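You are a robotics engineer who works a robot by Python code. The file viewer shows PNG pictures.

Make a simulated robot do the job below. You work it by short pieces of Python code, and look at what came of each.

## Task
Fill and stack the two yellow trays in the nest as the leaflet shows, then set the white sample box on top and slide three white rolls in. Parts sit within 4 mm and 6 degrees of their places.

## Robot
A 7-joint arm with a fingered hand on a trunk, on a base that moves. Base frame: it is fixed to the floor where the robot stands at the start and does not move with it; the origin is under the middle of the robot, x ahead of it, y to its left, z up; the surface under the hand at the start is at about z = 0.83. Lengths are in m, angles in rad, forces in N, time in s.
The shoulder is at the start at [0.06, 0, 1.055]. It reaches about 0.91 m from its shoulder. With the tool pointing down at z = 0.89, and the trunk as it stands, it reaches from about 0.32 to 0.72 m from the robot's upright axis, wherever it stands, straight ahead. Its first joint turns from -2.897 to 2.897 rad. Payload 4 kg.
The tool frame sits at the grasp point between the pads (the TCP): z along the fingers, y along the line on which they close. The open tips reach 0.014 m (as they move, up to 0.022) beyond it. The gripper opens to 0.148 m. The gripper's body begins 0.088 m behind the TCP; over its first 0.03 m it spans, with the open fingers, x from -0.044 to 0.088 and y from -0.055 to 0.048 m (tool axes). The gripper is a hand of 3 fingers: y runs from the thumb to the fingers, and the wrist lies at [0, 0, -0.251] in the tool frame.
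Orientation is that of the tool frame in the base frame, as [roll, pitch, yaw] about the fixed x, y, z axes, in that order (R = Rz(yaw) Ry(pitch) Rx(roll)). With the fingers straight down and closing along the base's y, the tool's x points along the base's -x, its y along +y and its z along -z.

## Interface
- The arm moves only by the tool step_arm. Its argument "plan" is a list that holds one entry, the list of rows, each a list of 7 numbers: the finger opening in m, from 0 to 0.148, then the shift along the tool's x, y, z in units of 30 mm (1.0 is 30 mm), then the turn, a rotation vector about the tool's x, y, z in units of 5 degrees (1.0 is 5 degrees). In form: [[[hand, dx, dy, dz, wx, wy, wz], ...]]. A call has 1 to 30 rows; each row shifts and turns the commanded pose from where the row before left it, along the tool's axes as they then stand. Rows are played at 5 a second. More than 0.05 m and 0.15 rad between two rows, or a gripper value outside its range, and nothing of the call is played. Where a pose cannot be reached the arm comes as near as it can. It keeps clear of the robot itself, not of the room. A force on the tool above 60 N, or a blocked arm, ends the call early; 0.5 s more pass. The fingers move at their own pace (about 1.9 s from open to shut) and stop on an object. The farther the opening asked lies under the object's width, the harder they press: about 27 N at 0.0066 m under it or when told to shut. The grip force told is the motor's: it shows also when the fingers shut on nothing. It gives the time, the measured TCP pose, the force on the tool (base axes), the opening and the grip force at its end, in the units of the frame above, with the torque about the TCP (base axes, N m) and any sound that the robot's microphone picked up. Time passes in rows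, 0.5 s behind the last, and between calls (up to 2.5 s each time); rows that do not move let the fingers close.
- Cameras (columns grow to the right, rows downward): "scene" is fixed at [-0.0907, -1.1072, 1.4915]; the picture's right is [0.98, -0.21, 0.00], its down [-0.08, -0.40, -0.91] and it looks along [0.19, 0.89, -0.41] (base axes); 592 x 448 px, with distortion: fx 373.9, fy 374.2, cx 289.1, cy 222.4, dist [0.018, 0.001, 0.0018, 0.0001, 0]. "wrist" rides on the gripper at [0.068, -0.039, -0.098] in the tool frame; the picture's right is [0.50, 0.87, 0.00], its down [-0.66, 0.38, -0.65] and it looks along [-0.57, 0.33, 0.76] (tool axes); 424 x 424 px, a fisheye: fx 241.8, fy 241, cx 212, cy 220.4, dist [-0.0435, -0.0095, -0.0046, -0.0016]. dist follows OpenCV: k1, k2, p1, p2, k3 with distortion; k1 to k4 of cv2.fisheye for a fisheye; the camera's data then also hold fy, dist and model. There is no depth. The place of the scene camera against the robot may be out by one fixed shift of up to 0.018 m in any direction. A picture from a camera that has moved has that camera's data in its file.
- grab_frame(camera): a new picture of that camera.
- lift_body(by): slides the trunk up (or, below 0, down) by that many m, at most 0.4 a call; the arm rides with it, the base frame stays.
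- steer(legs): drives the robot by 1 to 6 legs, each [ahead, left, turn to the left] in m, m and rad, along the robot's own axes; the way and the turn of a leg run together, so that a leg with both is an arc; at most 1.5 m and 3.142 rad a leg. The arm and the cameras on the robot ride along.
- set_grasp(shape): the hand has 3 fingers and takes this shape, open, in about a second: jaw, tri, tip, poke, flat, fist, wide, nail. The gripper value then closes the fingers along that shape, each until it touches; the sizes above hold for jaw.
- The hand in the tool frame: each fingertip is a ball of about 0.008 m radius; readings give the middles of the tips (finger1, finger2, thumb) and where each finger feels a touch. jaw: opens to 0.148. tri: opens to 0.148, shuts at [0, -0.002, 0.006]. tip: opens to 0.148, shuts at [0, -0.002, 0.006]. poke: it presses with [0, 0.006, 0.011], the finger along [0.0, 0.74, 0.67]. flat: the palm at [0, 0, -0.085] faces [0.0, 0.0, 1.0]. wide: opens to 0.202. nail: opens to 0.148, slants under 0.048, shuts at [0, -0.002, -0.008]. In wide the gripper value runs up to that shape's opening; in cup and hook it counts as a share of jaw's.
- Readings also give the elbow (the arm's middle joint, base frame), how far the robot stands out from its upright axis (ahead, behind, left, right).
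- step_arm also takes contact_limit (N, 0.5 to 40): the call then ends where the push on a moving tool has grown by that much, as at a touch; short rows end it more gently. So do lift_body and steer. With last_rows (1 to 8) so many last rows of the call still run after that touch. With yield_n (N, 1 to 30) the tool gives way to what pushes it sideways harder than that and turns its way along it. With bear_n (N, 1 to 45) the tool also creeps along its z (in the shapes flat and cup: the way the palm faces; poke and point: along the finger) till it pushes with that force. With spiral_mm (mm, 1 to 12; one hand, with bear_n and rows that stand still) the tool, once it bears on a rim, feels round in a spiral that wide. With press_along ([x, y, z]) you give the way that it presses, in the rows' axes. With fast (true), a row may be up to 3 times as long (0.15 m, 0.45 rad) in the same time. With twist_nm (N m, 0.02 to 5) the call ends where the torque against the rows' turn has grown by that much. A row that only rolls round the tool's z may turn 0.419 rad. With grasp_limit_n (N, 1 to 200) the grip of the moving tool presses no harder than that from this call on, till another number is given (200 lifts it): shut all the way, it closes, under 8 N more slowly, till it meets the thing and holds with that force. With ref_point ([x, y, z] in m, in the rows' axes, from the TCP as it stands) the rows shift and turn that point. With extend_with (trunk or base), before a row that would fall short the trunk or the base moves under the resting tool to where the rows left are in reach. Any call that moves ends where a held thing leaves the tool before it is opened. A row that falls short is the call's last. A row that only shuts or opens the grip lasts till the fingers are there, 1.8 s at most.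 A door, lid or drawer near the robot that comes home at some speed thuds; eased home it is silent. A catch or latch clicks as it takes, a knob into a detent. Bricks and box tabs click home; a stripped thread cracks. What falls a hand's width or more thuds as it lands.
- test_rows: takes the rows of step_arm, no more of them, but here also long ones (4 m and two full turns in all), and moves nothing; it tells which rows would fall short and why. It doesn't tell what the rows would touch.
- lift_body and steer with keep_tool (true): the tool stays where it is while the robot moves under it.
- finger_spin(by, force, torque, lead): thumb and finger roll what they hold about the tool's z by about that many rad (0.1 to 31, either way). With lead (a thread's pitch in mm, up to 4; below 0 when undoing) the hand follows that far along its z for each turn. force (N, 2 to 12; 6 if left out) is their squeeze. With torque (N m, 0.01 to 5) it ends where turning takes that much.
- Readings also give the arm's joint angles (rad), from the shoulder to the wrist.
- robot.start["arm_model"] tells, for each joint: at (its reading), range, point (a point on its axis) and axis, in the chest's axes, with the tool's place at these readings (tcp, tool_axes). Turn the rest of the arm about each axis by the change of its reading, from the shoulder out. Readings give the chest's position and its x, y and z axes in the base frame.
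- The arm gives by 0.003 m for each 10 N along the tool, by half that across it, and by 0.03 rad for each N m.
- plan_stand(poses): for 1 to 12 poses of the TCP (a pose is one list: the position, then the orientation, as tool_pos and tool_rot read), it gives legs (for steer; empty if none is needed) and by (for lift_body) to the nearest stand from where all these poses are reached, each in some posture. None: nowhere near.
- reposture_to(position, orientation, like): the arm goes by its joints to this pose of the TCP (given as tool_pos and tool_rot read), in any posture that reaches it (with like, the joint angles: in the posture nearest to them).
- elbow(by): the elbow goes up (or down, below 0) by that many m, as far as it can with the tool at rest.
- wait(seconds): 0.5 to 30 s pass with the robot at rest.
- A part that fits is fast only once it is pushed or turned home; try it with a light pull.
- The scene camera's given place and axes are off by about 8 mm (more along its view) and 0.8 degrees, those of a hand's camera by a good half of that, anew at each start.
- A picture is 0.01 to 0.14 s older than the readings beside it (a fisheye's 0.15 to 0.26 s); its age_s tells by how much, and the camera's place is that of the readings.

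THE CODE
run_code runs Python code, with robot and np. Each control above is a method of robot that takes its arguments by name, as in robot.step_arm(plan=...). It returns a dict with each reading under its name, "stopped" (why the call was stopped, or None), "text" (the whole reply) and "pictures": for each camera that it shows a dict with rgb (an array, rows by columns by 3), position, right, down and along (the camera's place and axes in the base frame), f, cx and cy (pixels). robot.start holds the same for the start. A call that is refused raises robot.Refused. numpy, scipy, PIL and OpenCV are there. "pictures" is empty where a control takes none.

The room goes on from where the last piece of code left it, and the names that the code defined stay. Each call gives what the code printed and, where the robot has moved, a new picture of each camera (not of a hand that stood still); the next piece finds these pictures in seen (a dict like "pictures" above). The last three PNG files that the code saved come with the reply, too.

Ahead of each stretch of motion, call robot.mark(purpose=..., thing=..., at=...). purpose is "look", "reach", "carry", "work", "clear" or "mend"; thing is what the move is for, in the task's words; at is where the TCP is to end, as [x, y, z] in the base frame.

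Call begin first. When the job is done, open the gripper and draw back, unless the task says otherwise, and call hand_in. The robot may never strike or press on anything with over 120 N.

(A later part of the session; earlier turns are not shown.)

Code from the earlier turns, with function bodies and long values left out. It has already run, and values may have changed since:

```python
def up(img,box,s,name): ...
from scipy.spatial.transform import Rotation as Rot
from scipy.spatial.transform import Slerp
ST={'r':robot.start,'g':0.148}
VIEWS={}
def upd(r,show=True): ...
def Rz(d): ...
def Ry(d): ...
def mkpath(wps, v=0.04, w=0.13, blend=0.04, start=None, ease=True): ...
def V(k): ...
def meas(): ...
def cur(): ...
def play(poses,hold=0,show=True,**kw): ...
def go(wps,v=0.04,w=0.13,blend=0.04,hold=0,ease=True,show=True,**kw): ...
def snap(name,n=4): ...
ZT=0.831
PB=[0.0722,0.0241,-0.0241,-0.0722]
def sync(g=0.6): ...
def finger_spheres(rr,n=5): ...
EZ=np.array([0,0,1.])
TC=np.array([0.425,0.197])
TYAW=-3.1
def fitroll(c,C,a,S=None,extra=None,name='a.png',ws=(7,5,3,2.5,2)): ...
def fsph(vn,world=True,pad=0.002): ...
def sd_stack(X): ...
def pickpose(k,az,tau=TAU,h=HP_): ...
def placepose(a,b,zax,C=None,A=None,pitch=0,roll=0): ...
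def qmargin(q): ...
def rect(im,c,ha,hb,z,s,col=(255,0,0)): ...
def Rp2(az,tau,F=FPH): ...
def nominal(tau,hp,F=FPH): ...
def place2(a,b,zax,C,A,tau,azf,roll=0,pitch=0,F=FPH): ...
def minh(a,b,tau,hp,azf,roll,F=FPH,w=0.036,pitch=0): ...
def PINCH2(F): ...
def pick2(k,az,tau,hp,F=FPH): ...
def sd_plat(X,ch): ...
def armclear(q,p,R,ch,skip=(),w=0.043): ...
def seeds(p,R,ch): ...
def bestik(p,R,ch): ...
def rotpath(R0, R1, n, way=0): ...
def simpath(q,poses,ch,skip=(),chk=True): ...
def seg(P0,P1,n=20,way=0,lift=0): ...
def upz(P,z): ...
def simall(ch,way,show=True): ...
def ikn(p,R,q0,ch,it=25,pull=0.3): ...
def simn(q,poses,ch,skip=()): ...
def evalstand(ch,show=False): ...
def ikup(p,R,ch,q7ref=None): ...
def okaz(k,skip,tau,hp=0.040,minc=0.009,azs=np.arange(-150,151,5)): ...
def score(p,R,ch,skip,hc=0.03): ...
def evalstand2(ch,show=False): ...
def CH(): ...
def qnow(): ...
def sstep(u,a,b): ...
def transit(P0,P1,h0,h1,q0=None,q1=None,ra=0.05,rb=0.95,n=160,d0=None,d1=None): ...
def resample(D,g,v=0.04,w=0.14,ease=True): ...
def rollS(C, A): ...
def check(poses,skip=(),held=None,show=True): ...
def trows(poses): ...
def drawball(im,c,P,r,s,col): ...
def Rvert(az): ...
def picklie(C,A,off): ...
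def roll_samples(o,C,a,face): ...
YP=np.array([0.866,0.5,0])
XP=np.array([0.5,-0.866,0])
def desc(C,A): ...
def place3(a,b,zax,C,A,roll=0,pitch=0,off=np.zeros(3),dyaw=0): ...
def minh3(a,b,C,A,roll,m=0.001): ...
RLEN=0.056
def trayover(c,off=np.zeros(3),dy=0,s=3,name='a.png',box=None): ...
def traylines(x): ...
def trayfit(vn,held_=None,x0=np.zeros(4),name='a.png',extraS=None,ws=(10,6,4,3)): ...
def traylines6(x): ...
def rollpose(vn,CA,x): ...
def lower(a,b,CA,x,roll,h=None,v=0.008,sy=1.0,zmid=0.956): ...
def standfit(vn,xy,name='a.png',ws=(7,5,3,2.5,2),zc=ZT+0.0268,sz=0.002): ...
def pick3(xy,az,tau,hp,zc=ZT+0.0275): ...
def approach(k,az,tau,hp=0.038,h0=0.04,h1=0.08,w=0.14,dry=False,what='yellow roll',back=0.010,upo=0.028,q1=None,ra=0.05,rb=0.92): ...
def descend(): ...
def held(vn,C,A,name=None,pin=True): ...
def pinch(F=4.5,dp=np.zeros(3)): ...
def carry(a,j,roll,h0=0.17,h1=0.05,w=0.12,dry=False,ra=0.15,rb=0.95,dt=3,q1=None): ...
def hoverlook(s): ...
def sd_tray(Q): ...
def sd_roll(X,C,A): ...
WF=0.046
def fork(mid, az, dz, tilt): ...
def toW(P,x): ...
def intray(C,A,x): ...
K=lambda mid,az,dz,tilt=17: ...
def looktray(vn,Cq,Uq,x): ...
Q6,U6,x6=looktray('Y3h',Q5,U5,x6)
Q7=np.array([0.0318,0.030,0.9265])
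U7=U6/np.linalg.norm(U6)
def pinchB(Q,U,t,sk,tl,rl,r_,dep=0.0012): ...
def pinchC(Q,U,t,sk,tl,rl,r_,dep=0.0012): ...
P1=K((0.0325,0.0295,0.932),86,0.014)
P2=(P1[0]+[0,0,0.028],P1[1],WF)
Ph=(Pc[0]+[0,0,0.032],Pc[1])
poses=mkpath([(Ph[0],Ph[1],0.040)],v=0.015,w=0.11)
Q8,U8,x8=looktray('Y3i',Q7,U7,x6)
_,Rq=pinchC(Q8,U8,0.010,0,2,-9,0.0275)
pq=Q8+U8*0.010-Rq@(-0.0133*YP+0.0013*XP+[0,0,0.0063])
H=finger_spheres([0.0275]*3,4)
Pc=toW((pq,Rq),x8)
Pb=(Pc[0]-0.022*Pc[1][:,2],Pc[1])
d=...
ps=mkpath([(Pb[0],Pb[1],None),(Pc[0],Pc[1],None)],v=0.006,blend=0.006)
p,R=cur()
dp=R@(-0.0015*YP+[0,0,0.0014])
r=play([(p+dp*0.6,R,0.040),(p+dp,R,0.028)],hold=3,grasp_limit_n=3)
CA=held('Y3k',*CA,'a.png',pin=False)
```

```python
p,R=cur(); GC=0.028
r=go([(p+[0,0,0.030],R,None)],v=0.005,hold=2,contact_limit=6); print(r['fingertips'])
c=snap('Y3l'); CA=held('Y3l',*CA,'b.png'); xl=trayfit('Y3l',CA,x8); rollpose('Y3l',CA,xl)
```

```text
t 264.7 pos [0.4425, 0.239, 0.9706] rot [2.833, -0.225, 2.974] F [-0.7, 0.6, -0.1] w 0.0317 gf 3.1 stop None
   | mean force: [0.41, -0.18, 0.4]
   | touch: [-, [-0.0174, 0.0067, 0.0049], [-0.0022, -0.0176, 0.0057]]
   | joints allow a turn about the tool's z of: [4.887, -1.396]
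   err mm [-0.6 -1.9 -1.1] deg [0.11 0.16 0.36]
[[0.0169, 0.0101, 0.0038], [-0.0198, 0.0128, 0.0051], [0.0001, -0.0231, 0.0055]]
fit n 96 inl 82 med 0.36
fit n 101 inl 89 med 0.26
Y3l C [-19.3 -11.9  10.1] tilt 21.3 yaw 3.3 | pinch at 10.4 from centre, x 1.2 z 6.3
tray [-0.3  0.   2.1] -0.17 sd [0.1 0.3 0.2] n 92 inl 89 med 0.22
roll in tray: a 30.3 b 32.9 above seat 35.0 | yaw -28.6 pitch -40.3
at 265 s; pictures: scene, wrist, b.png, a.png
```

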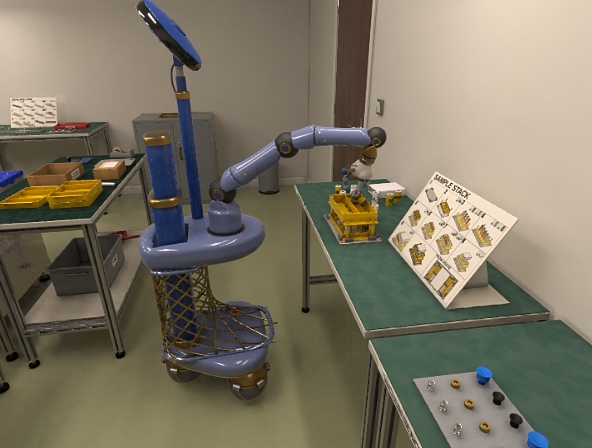

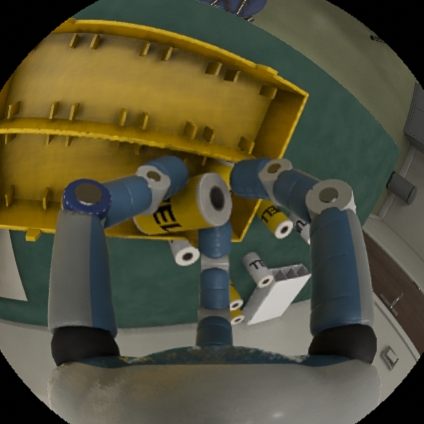

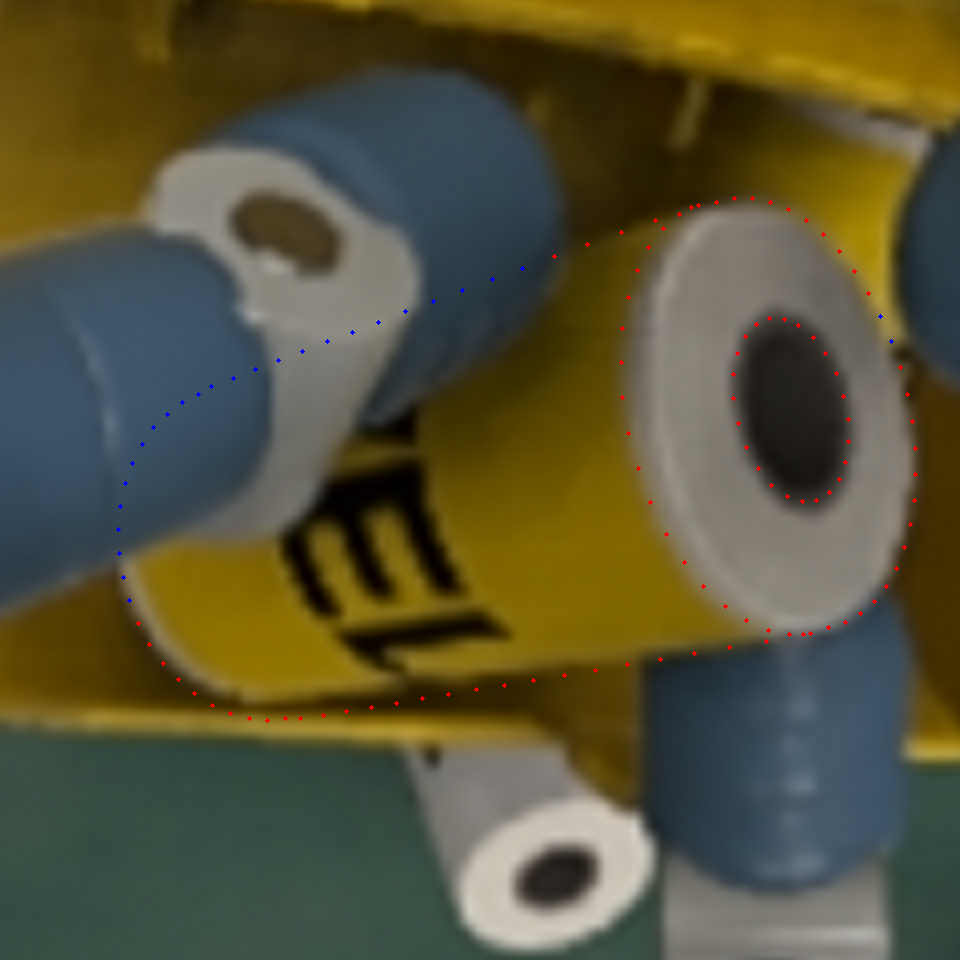

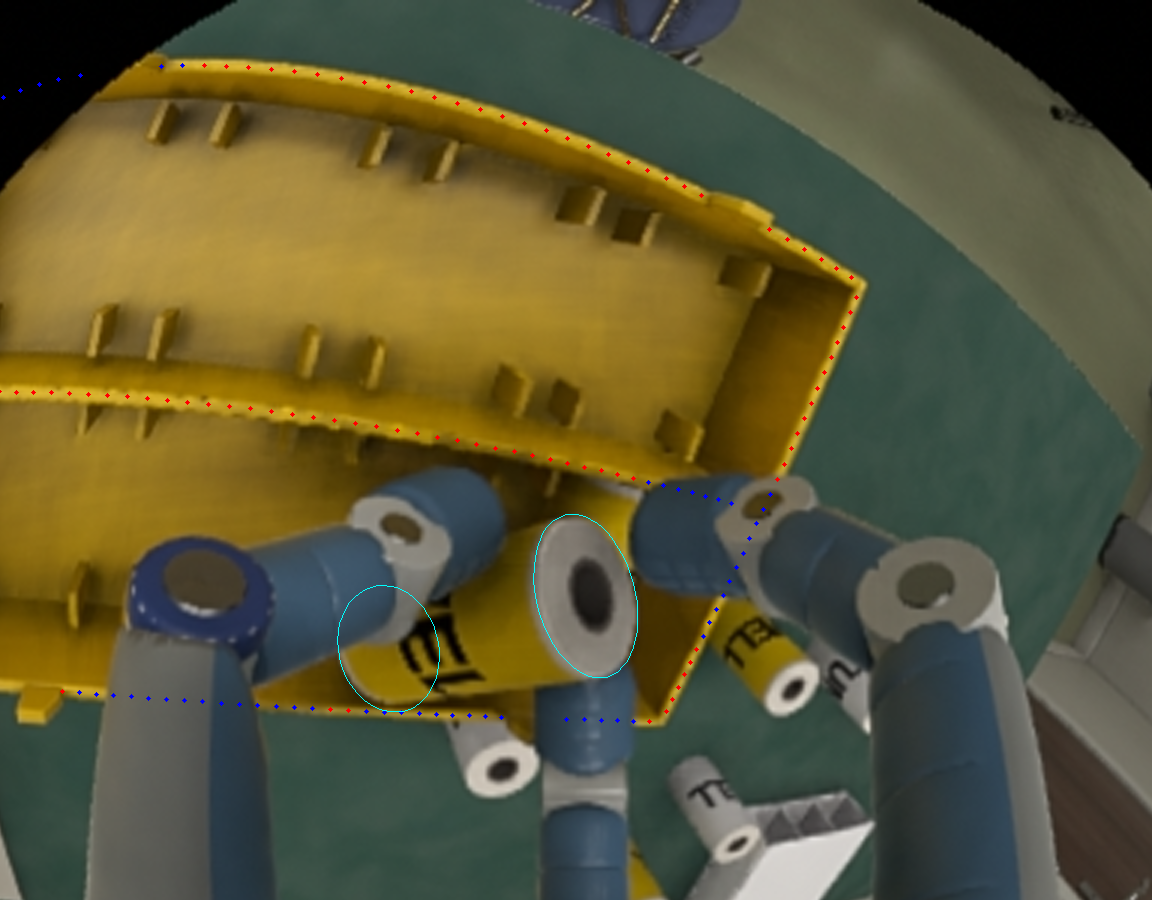

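```python
p,R=cur()
A_=Rot.from_rotvec(np.cross(YP,[0,0,-1])*np.radians(2)).as_matrix()@CA[1]; print(desc(CA[0],A_))
Ph=place3(0.032,PB[1],0.960,CA[0],A_,0,pitch=3,off=xl[:3],dyaw=xl[3]); print('roll dir',-(Ph[1]@A_))
C0w=p+R@CA[0]; C1w=Ph[0]+Ph[1]@CA[0]; sl=Slerp([0,1],Rot.from_matrix([R,Ph[1]]))
D=[]
for u in np.linspace(0,1,60):
    Ru=sl(u).as_matrix(); D.append((C0w*(1-u)+C1w*u-Ru@CA[0],Ru))
poses=[(p,R,GC)]*2+resample(D,GC,v=0.006,w=0.06); check(poses,held=CA)
r=play(poses,hold=2,grasp_limit_n=4.2); print(r['fingertips'])
c=snap('Y3m'); CA=held('Y3m',CA[0],A_,'b.png'); xm=trayfit('Y3m',CA,xl); rollpose('Y3m',CA,xm)
```

```text
C [-19.3 -11.9  10.1] tilt 23.2 yaw 3.4 | pinch at 10.6 from centre, x 1.2 z 5.9
roll dir [ 0.997  -0.0569 -0.0523]
rows 19
 hand sta:18 sta:18 sta:18 sta:18 sta:18 sta:18 sta:19 sta:19 sta:20 sta:20 sta:21 sta:21 sta:19 sta:18 sta:17 sta:15 sta:14 sta:13 sta:13
 roll sta:6 sta:6 sta:6 sta:6 sta:6 sta:7 sta:7 sta:7 sta:7 sta:7 sta:8 sta:8 sta:8 sta:8 sta:8 sta:9 sta:10 sta:10 sta:11
 arm 0.2 0.187 qmin [ 0.33  0.29  0.    0.75  0.1   0.86 -2.38] qmax [ 0.38  0.83  0.    1.66  0.27  1.83 -1.71] none 0
t 269.0 pos [0.4337, 0.2195, 0.9636] rot [-2.961, 0.312, -2.706] F [-0.4, -0.2, 0.0] w 0.031 gf 3.2 stop None
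   | mean force: [-0.02, -0.11, -0.4]
   | touch: [-, [-0.0169, 0.0072, 0.0052], [-0.0031, -0.0176, 0.0061]]
   | joints allow a turn about the tool's z of: [6.109, -0.698]
   err mm [ 0.3 -3.2 -0.1] deg [-0.11 -0.3  -0.24]
[[0.0169, 0.0101, 0.0038], [-0.0198, 0.0128, 0.0051], [0.0001, -0.0231, 0.0055]]
fit n 84 inl 68 med 0.31
fit n 92 inl 74 med 0.38
Y3m C [-16.1 -10.8  15.9] tilt 46.1 yaw 1.6 | pinch at 9.2 from centre, x 1.4 z 9.3
tray [ 0.9 -1.1  2.6] -0.15 sd [0.1 0.2 0.1] n 99 inl 95 med 0.49
roll in tray: a 30.1 b 21.4 above seat 36.6 | yaw -2.0 pitch -25.5
at 269 s; pictures: scene, wrist, b.png, a.png
```

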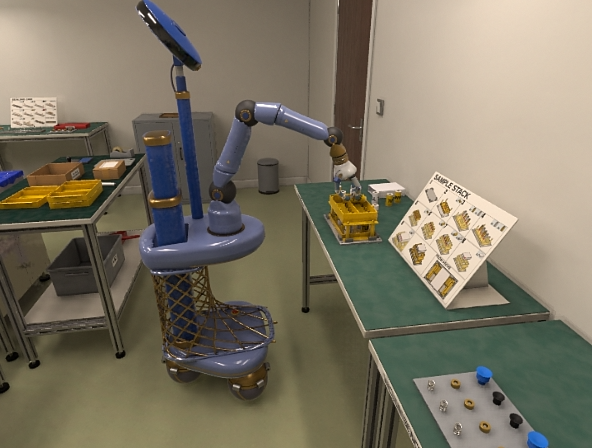

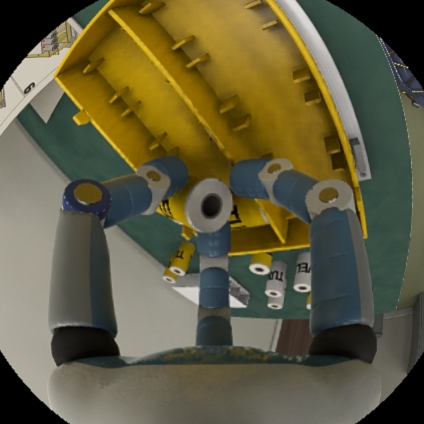

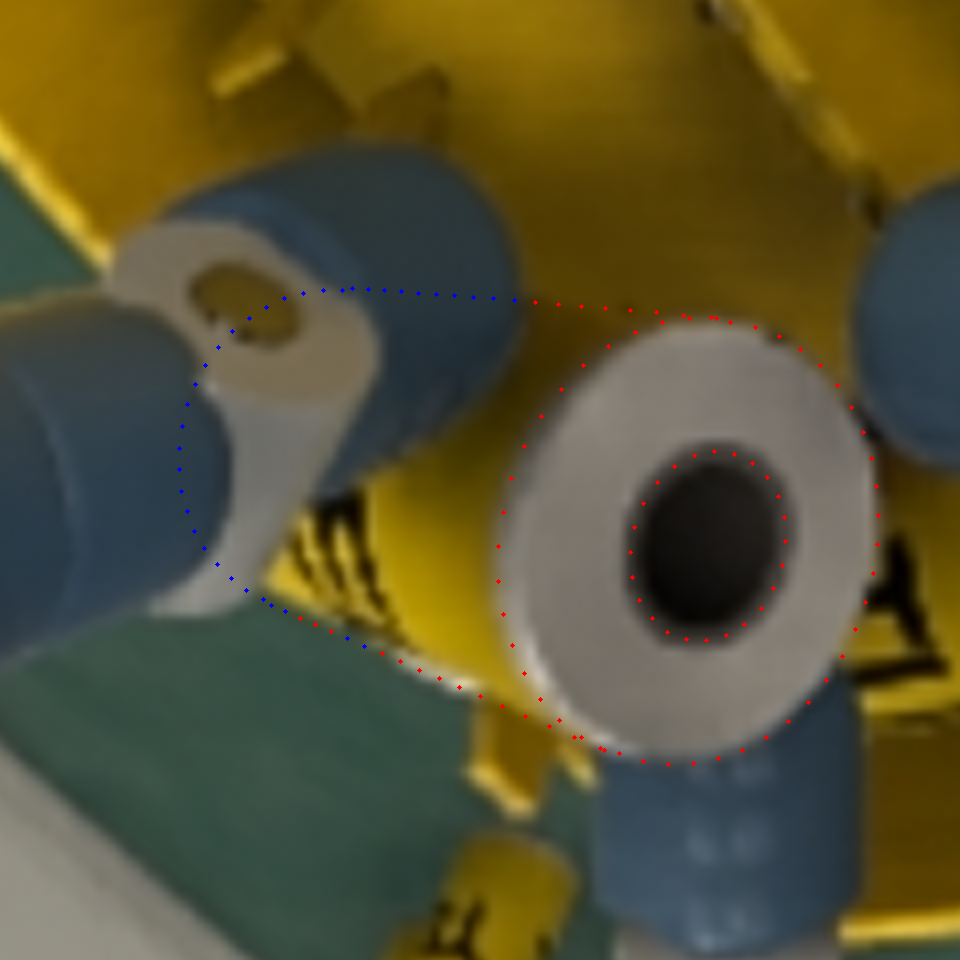

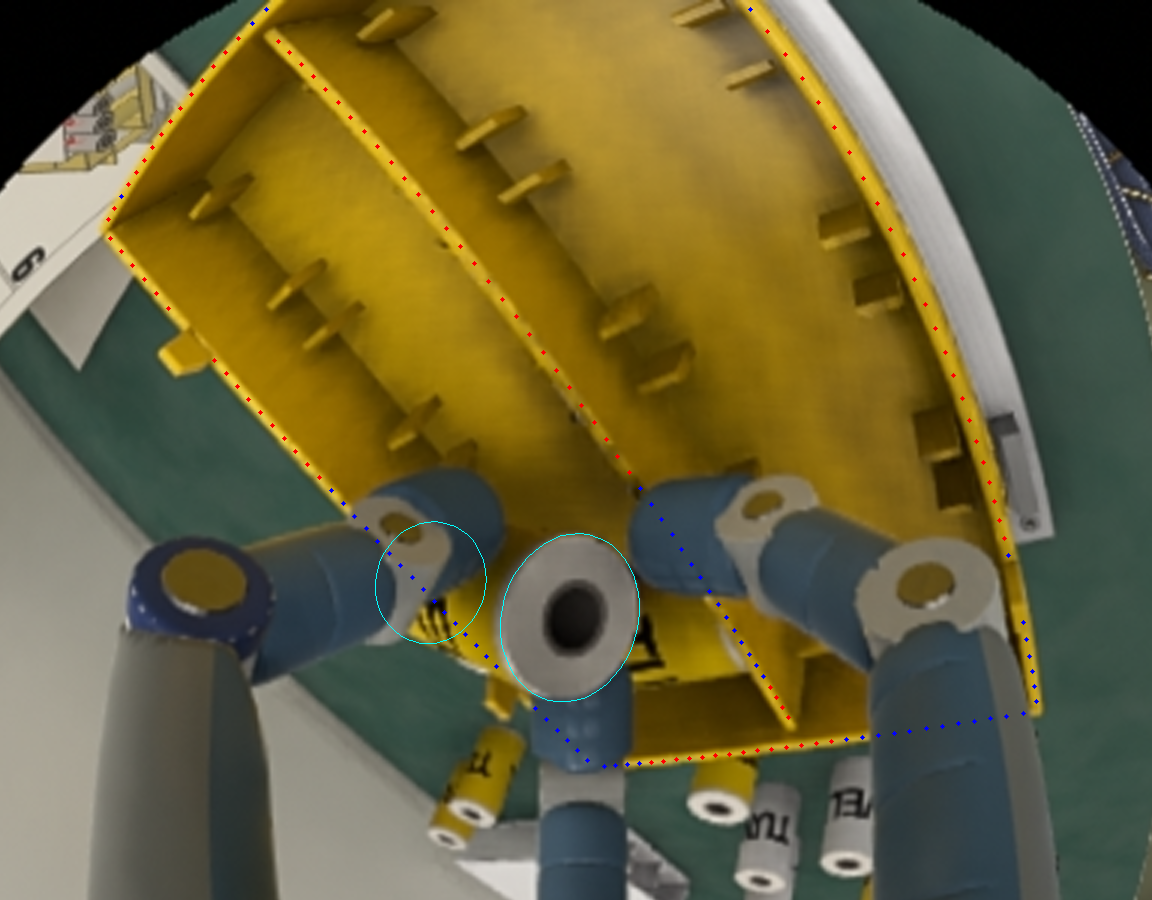

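```python
for tl in(42,48,54):
    A_=np.cos(np.radians(tl))*YP-np.sin(np.radians(tl))*EZ; C_=-0.0125*YP+0.0013*XP+[0,0,0.0065]-0.0104*A_
    C1,A1=held('Y3m',C_,A_,'a.png',pin=False); rollpose('Y3m',(C1,A1),xm); print('near face',np.round((C1+A1*RLEN/2)*1000,1))
C1,A1=held('Y3l',*CA,None,pin=False) if False else (C1,A1)
up(np.clip(VIEWS['Y3m']['rgb']*1.4,0,255).astype(np.uint8),(140,150,270,270),8,'b.png')
```

```text
fit n 97 inl 86 med 0.27
fit n 97 inl 85 med 0.27
Y3m C [-16.6  -9.7  17.4] tilt 48.0 yaw 4.2 | pinch at 9.3 from centre, x 0.5 z 10.5
roll in tray: a 30.5 b 22.6 above seat 35.2 | yaw -0.0 pitch -27.5
near face [ 0.2 -1.5 -3.4]
fit n 97 inl 87 med 0.29
fit n 97 inl 88 med 0.3
Y3m C [-16.5  -9.8  17.2] tilt 48.1 yaw 3.9 | pinch at 9.3 from centre, x 0.6 z 10.3
roll in tray: a 30.4 b 22.4 above seat 35.4 | yaw -0.3 pitch -27.6
near face [ 0.3 -1.5 -3.6]
fit n 96 inl 87 med 0.26
fit n 98 inl 87 med 0.26
Y3m C [-16.2  -9.5  17.9] tilt 49.8 yaw 3.6 | pinch at 8.9 from centre, x 0.4 z 11.1
roll in tray: a 30.3 b 22.5 above seat 34.5 | yaw -0.5 pitch -29.2
near face [-0.  -1.4 -3.5]
at 269 s; pictures: a.png, b.png
```

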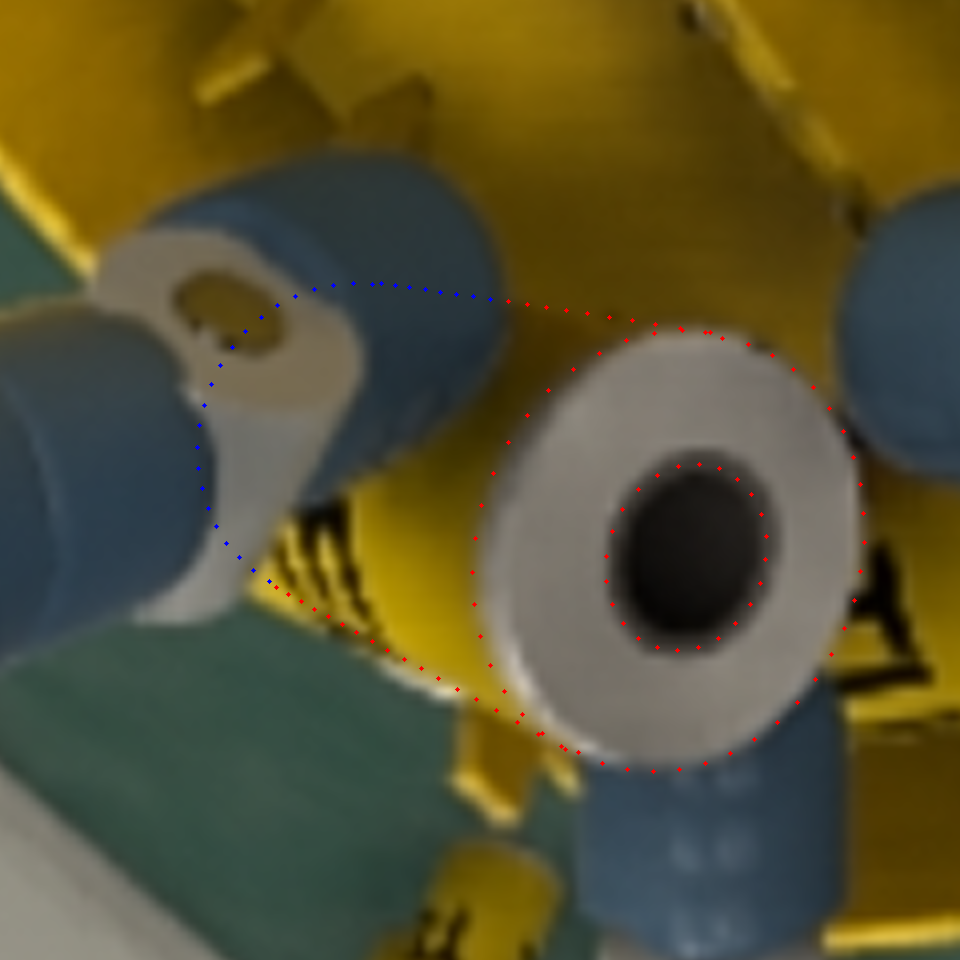

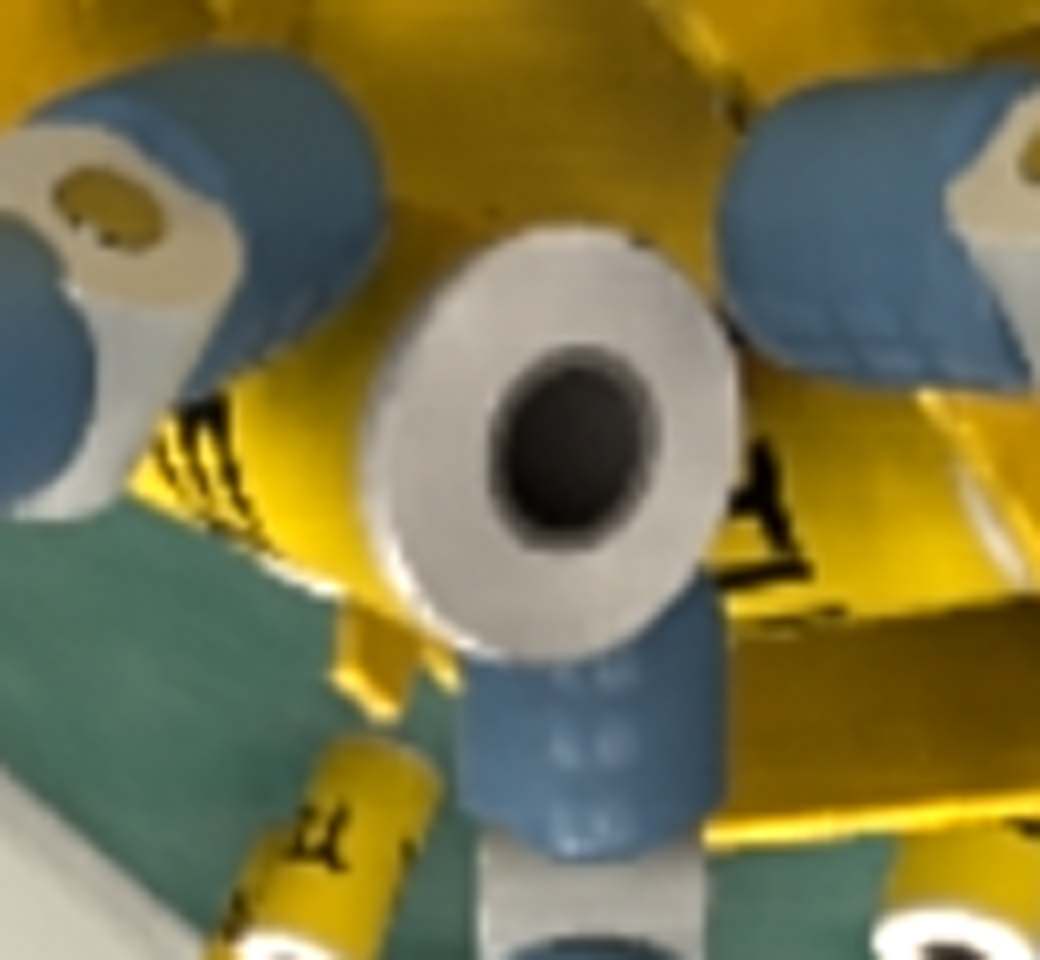

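```python
CA=(np.array([-0.0162,-0.0099,0.0163]),C1*0+ (np.cos(np.radians(48))*(YP*np.cos(0.065)+XP*np.sin(0.065))-np.sin(np.radians(48))*EZ))
sync(1.0); p,R=cur(); M=Rz(TYAW+xm[3]); O=np.r_[TC,0]+xm[:3]
PN=-0.0123*YP+0.0013*XP+np.array([0,0,0.0063])
Cq=M.T@(p+R@CA[0]-O); e0=M.T@(-(R@CA[1])); Pn0=M.T@(p+R@PN-O); th0=np.degrees(np.arcsin(-e0[2]))
ev=lambda th:np.array([np.cos(np.radians(th)),0,-np.sin(np.radians(th))]); nv=lambda th:np.array([np.sin(np.radians(th)),0,np.cos(np.radians(th))])
Ff=Cq+e0*0.028; Lf=(Ff-Pn0)@ev(th0); dn=(Ff-Pn0)@nv(th0); print('th0',th0,'Lf',Lf,'dn',dn,'far face',Ff,'pinch',Pn0)
E=np.array([0.0628,0,0.9375]); Rq0=M.T@R; db=PB[1]-Cq[1]
def arc(th,s,dtilt,itf=0.0015):
    Pn=E-(Lf-itf)*ev(th)-(s+dn)*nv(th); Pn[1]=Pn0[1]+db
    Rq=Ry(dtilt)@Rq0; return (O+M@(Pn-Rq@PN),M@Rq,GC)
print('tool z now',Rq0[:,2],'after',(Ry(14)@Rq0)[:,2])
for th,dt in((th0,0),(18,2),(10,7),(3,13)):
    P=arc(th,-0.003,dt); H=finger_spheres([0.0197,0.0235,0.0231],4); X=(P[0]+H[:,:3]@P[1].T-O)@M; d=sd_tray(X)-H[:,3]; print(th,dt,np.round([d[:13].min(),d[13:26].min(),d[26:].min()],4))
ps=mkpath([arc(th0,-0.003,0,-0.002)],v=0.003,ease=False); ps+=[arc(th0,-0.003,0,0.0),arc(th0,-0.003,0,0.0015)]
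ps+=[arc(th0+(17-th0)*u,-0.003,3*u) for u in(0.15,0.35,0.55,0.8,1.0)]
r=play(ps,hold=2); print(r['fingertips'])
c=snap('Y3n'); A_=np.cos(np.radians(38))*YP-np.sin(np.radians(38))*EZ
CAn=held('Y3n',PN-0.012*A_+[0,0,0.001],A_,'b.png',pin=False); xn=trayfit('Y3n',CAn,xm); rollpose('Y3n',CAn,xn)
```

```text
th0 27.448999006255494 Lf 0.039928846790554196 dn -0.0017044134893322868 far face [0.0547 0.022  0.9395] pinch [0.0201 0.0219 0.9594]
tool z now [ 0.351  -0.0155 -0.9362] after [ 0.1141 -0.0155 -0.9933]
27.448999006255494 0 [0.0056 0.0248 0.0303]
18 2 [0.0025 0.0216 0.0253]
10 7 [0.0025 0.0172 0.0208]
3 13 [0.0032 0.0133 0.0175]
t 271.5 pos [0.4405, 0.2219, 0.9587] rot [-2.988, 0.264, -2.707] F [-0.7, -0.3, 0.4] w 0.0311 gf 3.0 stop None
   | mean force: [-0.28, 0.09, 0.05]
   | touch: [-, [-0.016, 0.0064, 0.0056], [-0.0028, -0.0175, 0.006]]
   | joints allow a turn about the tool's z of: [5.934, -1.396]
   err mm [-0.7  0.9  0.6] deg [0.03 0.12 0.38]
[[0.0169, 0.0101, 0.0038], [-0.0186, 0.0131, 0.0044], [0.0001, -0.0231, 0.0055]]
fit n 94 inl 78 med 0.45
fit n 94 inl 77 med 0.39
Y3n C [-18.   -6.9  15.8] tilt 43.5 yaw 11.1 | pinch at 8.5 from centre, x -1.9 z 10.0
tray [1.7 0.4 2.5] -0.22 sd [0.1 0.2 0.1] n 87 inl 82 med 0.24
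roll in tray: a 35.4 b 27.2 above seat 30.5 | yaw 6.1 pitch -26.3
at 272 s; pictures: scene, wrist, b.png, a.png
```

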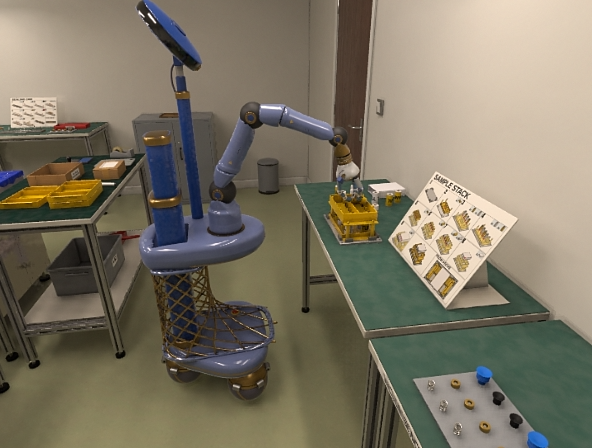

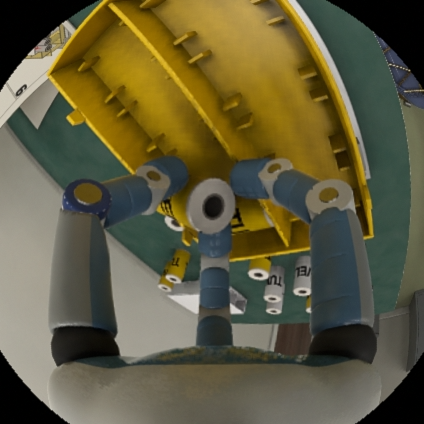

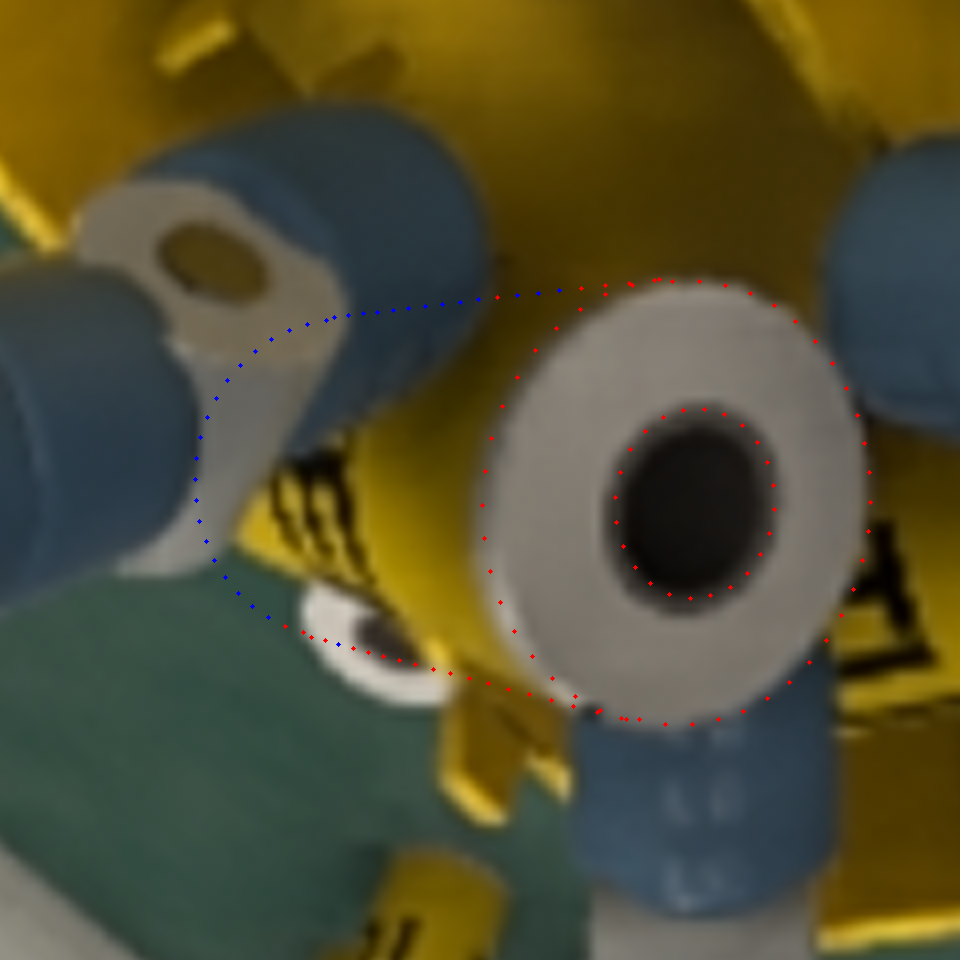

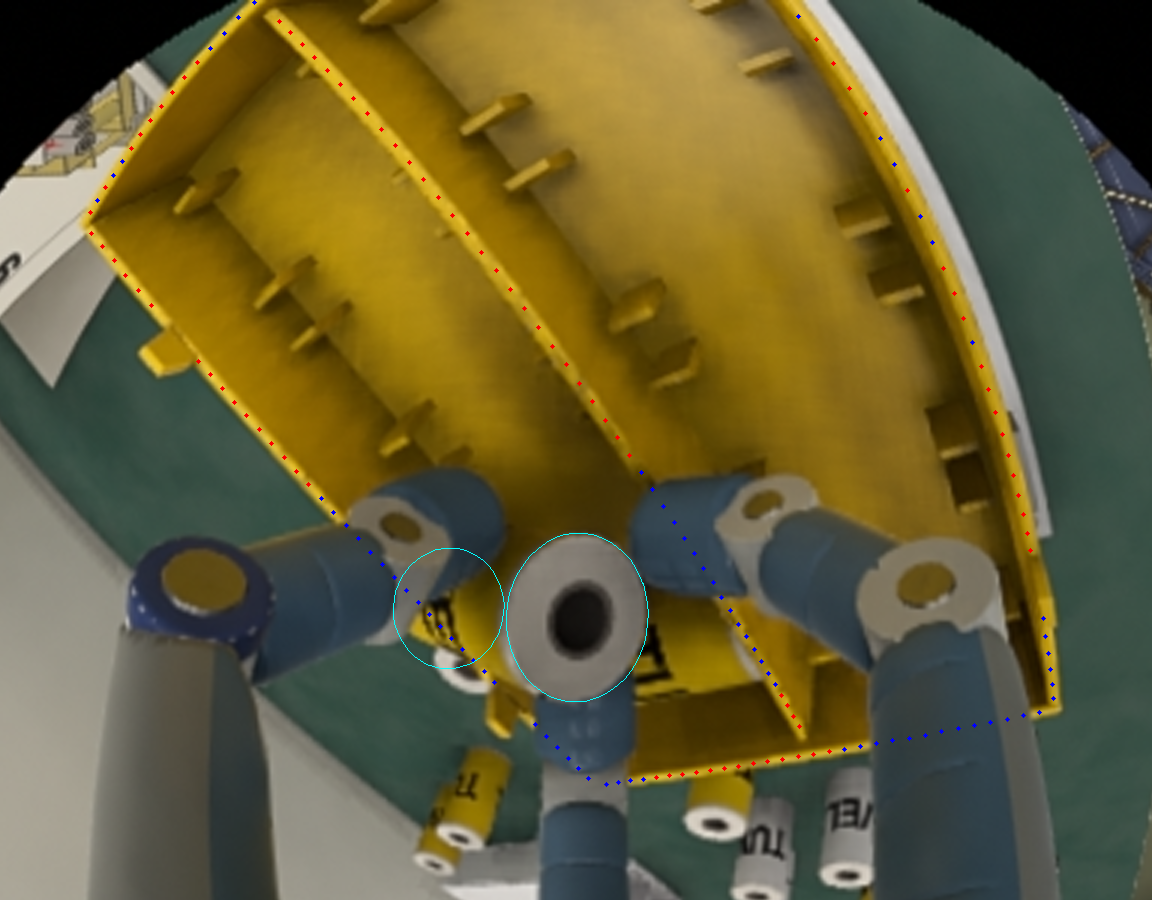

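```python
p,R=cur(); CAh=CA
def hang(Pn,tilt,az=TYAW):   # pinch point in the world, tool leaning 'tilt' deg toward the robot
    R_=Rz(az)@Ry(-tilt)@Rvert(180); return (np.array(Pn)-R_@PN,R_,GC)
Pn=p+R@PN; print(Pn, hang(Pn,17)[1][:,2],R[:,2])
SPOT=np.array([0.385,0.425])
W=[hang(Pn+[-0.003,0,0.004],16),hang([Pn[0]-0.008,Pn[1]+0.005,1.0],0),hang([0.39,0.335,1.0],-8),hang([0.385,0.415,0.95],-10),hang([0.385,0.425,0.893],-10)]
poses=mkpath(W,v=0.02,w=0.06,blend=0.04); check(poses,held=CAh); trows(poses)
robot.mark(purpose='mend',thing='yellow roll: lay it on the table to grip anew',at=[0.36,0.425,0.851])
r=play(poses,hold=2); c=snap('Y3o'); CAo=held('Y3o',*CAh,'a.png',pin=False)
v=VIEWS['Y3o']; print(v['tp']+v['tR']@CAo[0],-(v['tR']@CAo[1]))
```

```text
[0.4546 0.2181 0.9558] [ 0.2919 -0.0158 -0.9563] [ 0.3002 -0.0326 -0.9533]
rows 21
 hand sta:8 sta:15 sta:25 sta:35 sta:46 sta:54 sta:58 sta:53 sta:51 sta:55 sta:54 sta:50 sta:48 sta:50 sta:56 sta:66 sta:70 sta:69 sta:64 sta:58 tab:53
 roll sta:1 sta:6 sta:11 sta:18 sta:24 sta:29 sta:35 sta:29 sta:27 sta:22 sta:22 sta:26 sta:35 sta:48 sta:55 sta:64 sta:74 tab:60 tab:40 tab:26 tab:20
 arm 0.218 0.208 qmin [-0.1   0.35  0.    1.13 -0.01  0.94 -2.41] qmax [ 0.33  0.52  0.    1.57  0.09  1.55 -1.95] none 0
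test: every row is in reach
fingertips at the last pose, as now bent (base frame): [[0.353, 0.43, 0.902], [0.382, 0.448, 0.896], [0.381, 0.408, 0.894]]
t 276.6 pos [0.3723, 0.4288, 0.9011] rot [3.052, -0.148, -2.659] F [-0.2, -0.2, 0.3] w 0.0306 gf 2.9 stop None
   | mean force: [-0.18, 0.1, -0.65]
   | touch: [-, [-0.0158, 0.007, 0.0048], [-0.0026, -0.0181, 0.0066]]
   | joints allow a turn about the tool's z of: [5.76, -1.222]
   err mm [-1.8  1.9 -0.2] deg [ 0.16 -0.11  0.35]
fit n 97 inl 89 med 0.25
fit n 98 inl 93 med 0.24
Y3o C [-14.   -9.   16.5] tilt 53.5 yaw 2.5 | pinch at 6.0 from centre, x 0.9 z 11.6
[0.3857 0.4274 0.882 ] [ 0.4488  0.0069 -0.8936]
at 277 s; pictures: scene, wrist, a.png
```

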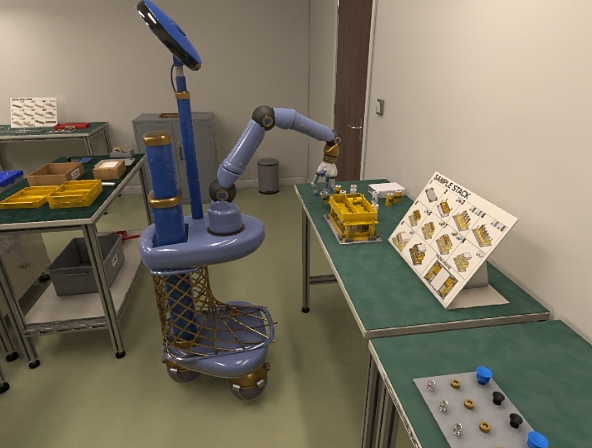

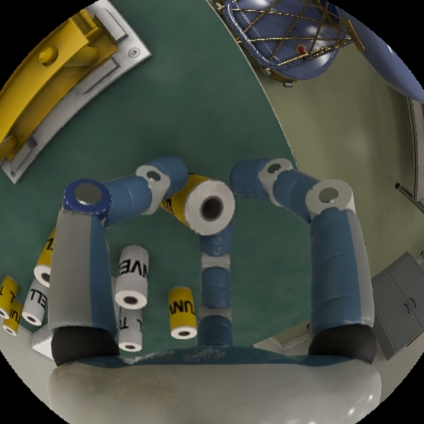

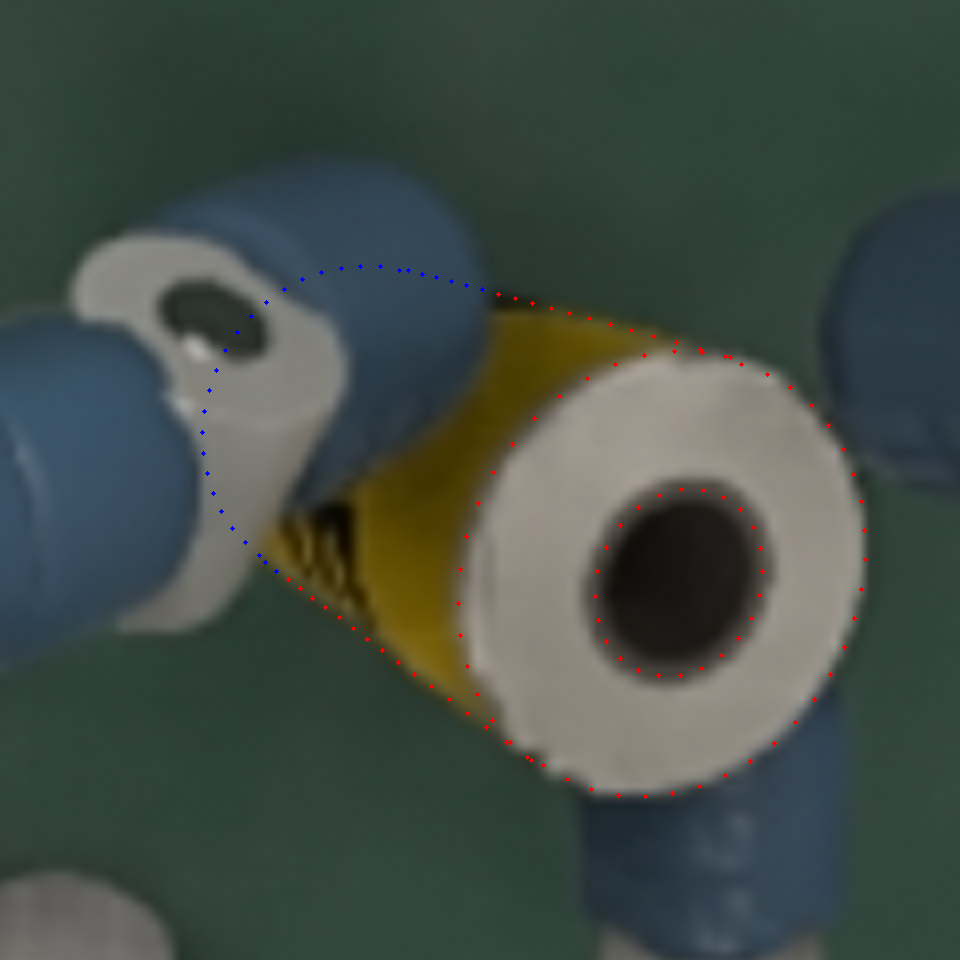

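```python
sync(0.8); p,R=cur(); Pn=p+R@PN
ex=Rz(TYAW)[:,0]; Lf=0.039; Rr=0.0143+0.0015
def rel(th): t_=np.radians(th); return ex*(Lf*np.cos(t_)-Rr*np.sin(t_))-EZ*(Lf*np.sin(t_)+Rr*np.cos(t_))
corner=np.r_[(Pn+rel(52))[:2],ZT-0.0005]; print(corner,corner-rel(52),corner-rel(0))
W=[hang(corner-rel(52)+[0,0,0.002],1)]+[hang(corner-rel(th),1) for th in(46,38,30,22,14,7,2)]
poses=mkpath(W,v=0.006,w=0.05,blend=0.002)
r=play(poses,hold=2,contact_limit=6); print(r['fingertips'])
c=snap('Y3p'); A_=np.cos(np.radians(3))*YP-np.sin(np.radians(3))*EZ; CAp=held('Y3p',PN-0.011*A_+[0,0,0.001],A_,'a.png',pin=False)
v=VIEWS['Y3p']; print(v['tp']+v['tR']@CAp[0],-(v['tR']@CAp[1]))
```

```text
[0.3952 0.426  0.8305] [0.3836 0.4266 0.871 ] [0.3562 0.4281 0.8463]
t 279.7 pos [0.3426, 0.4302, 0.8541] rot [-3.133, 0.009, -2.672] F [-0.3, 1.2, -0.4] w 0.031 gf 2.7 stop None
   | mean force: [0.18, -0.62, 0.04]
   | touch: [-, [-0.0171, 0.0059, 0.005], [-0.004, -0.018, 0.0065]]
   | joints allow a turn about the tool's z of: [5.76, -1.92]
   err mm [-1.9  0.2  0.4] deg [-0.15  0.32  0.  ]
[[0.0169, 0.0101, 0.0038], [-0.0203, 0.0124, 0.0046], [-0.0001, -0.0241, 0.0062]]
fit n 106 inl 103 med 0.25
fit n 106 inl 103 med 0.24
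Y3p C [-18.  -12.3   7.3] tilt 8.2 yaw 1.9 | pinch at 8.8 from centre, x 2.0 z 6.0
[0.3643 0.4273 0.8471] [ 0.9913 -0.0205 -0.1302]
at 280 s; pictures: scene, wrist, a.png
```

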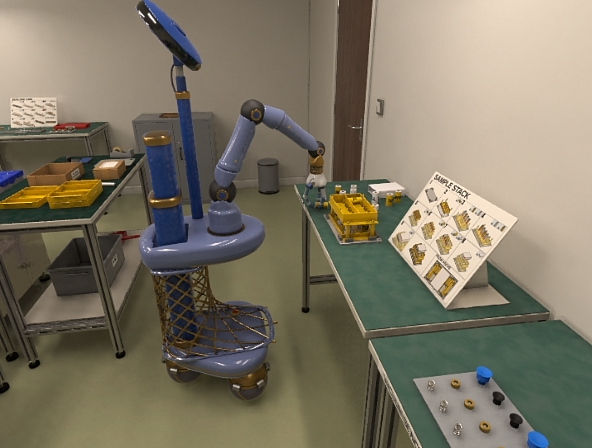

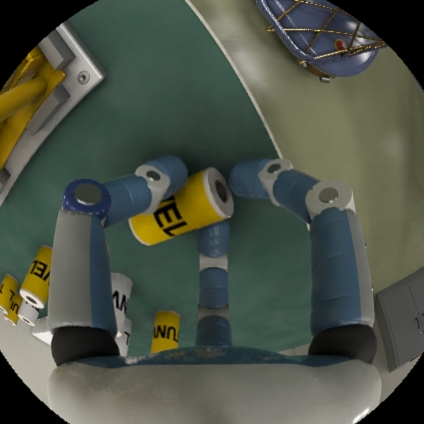

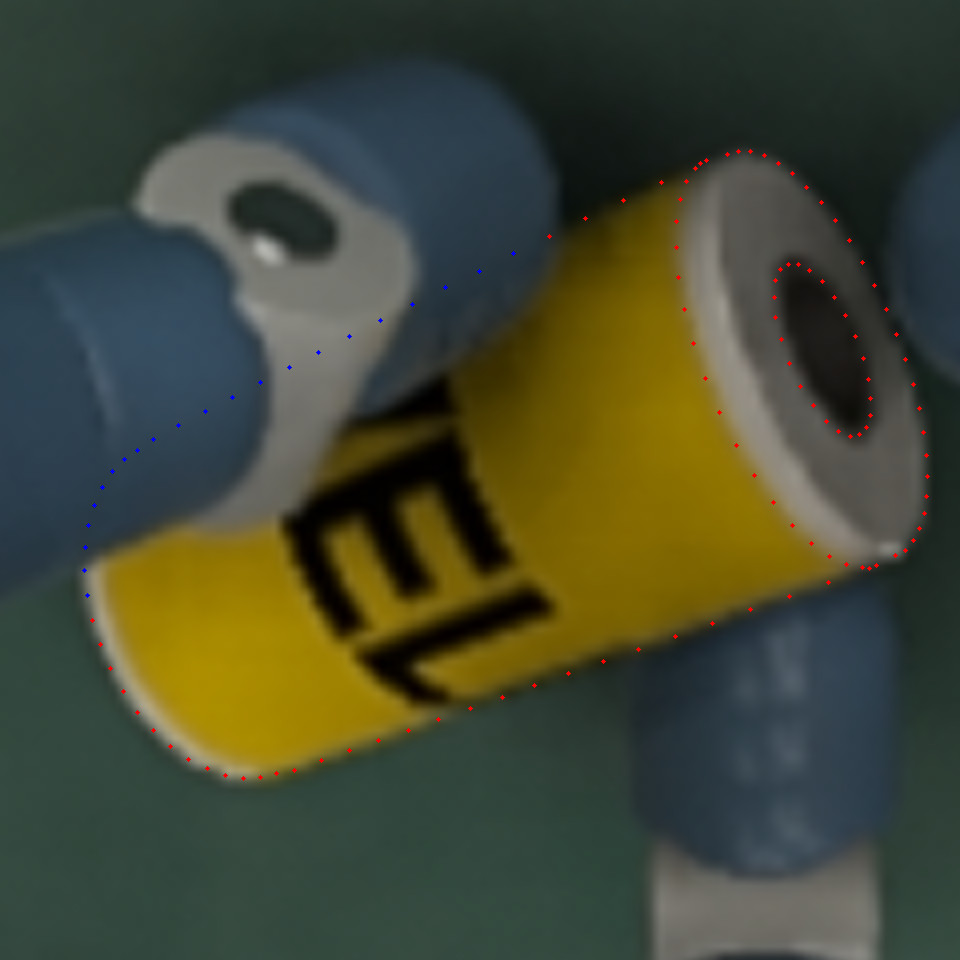

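```python
GJ=0.054
def Rjaw(azt):   # tool straight down, thumb toward azimuth azt
    y=-Rz(azt)[:,0]; z=-EZ; return np.c_[np.cross(y,z),y,z]
JC=np.array([0.0,-0.0072,0.0062])
def jawpose(Cw_,Aw_,side):
    az=np.degrees(np.arctan2(Aw_[1],Aw_[0])); R=Rjaw(az+90*side); return np.array(Cw_)-R@JC,R
p,R=cur(); p1=p-[0,0,0.003]
Cl=np.array([0.3645,0.4273,0.8445]); Al=Rz(-1.2)[:,0]
Pj=jawpose(Cl,Al,-1); Ph=(Pj[0]+[0,0,0.032],Pj[1])
ps=[(p-[0,0,0.002],R,GC),(p1,R,GC),(p1,R,GJ)]
ps+=mkpath([(p1+[0.002,0,0.024],R,GJ),(Ph[0],Ph[1],GJ)],v=0.014,w=0.12,blend=0.012,start=ps[-1])
r=play(ps,hold=2); c=snap('Y3q')
def liefit(vn,C,A,name='a.png',ws=(8,6,4,3,2.5,2),zc=0.8445):
    for w_ in(ws,(3,2)):
        C,A=fitroll(V(vn),C,A,fsph(vn),lambda C,a:np.array([(C[2]-zc)/0.0015,a[2]/0.008]),name=name,ws=w_)
    print(vn,'lying at',np.round(C,4),'az %.1f'%np.degrees(np.arctan2(A[1],A[0]))); return C,A
Cl,Al=liefit('Y3q',Cl,Al)
```

```text
t 283.4 pos [0.364, 0.4339, 0.8836] rot [-3.141, -0.006, 3.126] F [0.0, -0.4, -0.2] w 0.054 gf 0.1 stop None
   | mean force: [-0.49, 0.04, 0.11]
   | joints allow a turn about the tool's z of: [5.236, -1.745]
   err mm [-0.7 -0.6  0.9] deg [-0.03  0.34  0.31]
fit n 127 inl 117 med 0.25
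fit n 127 inl 118 med 0.25
Y3q lying at [0.3655 0.428  0.845 ] az -1.4
at 283 s; pictures: scene, wrist, a.png
```

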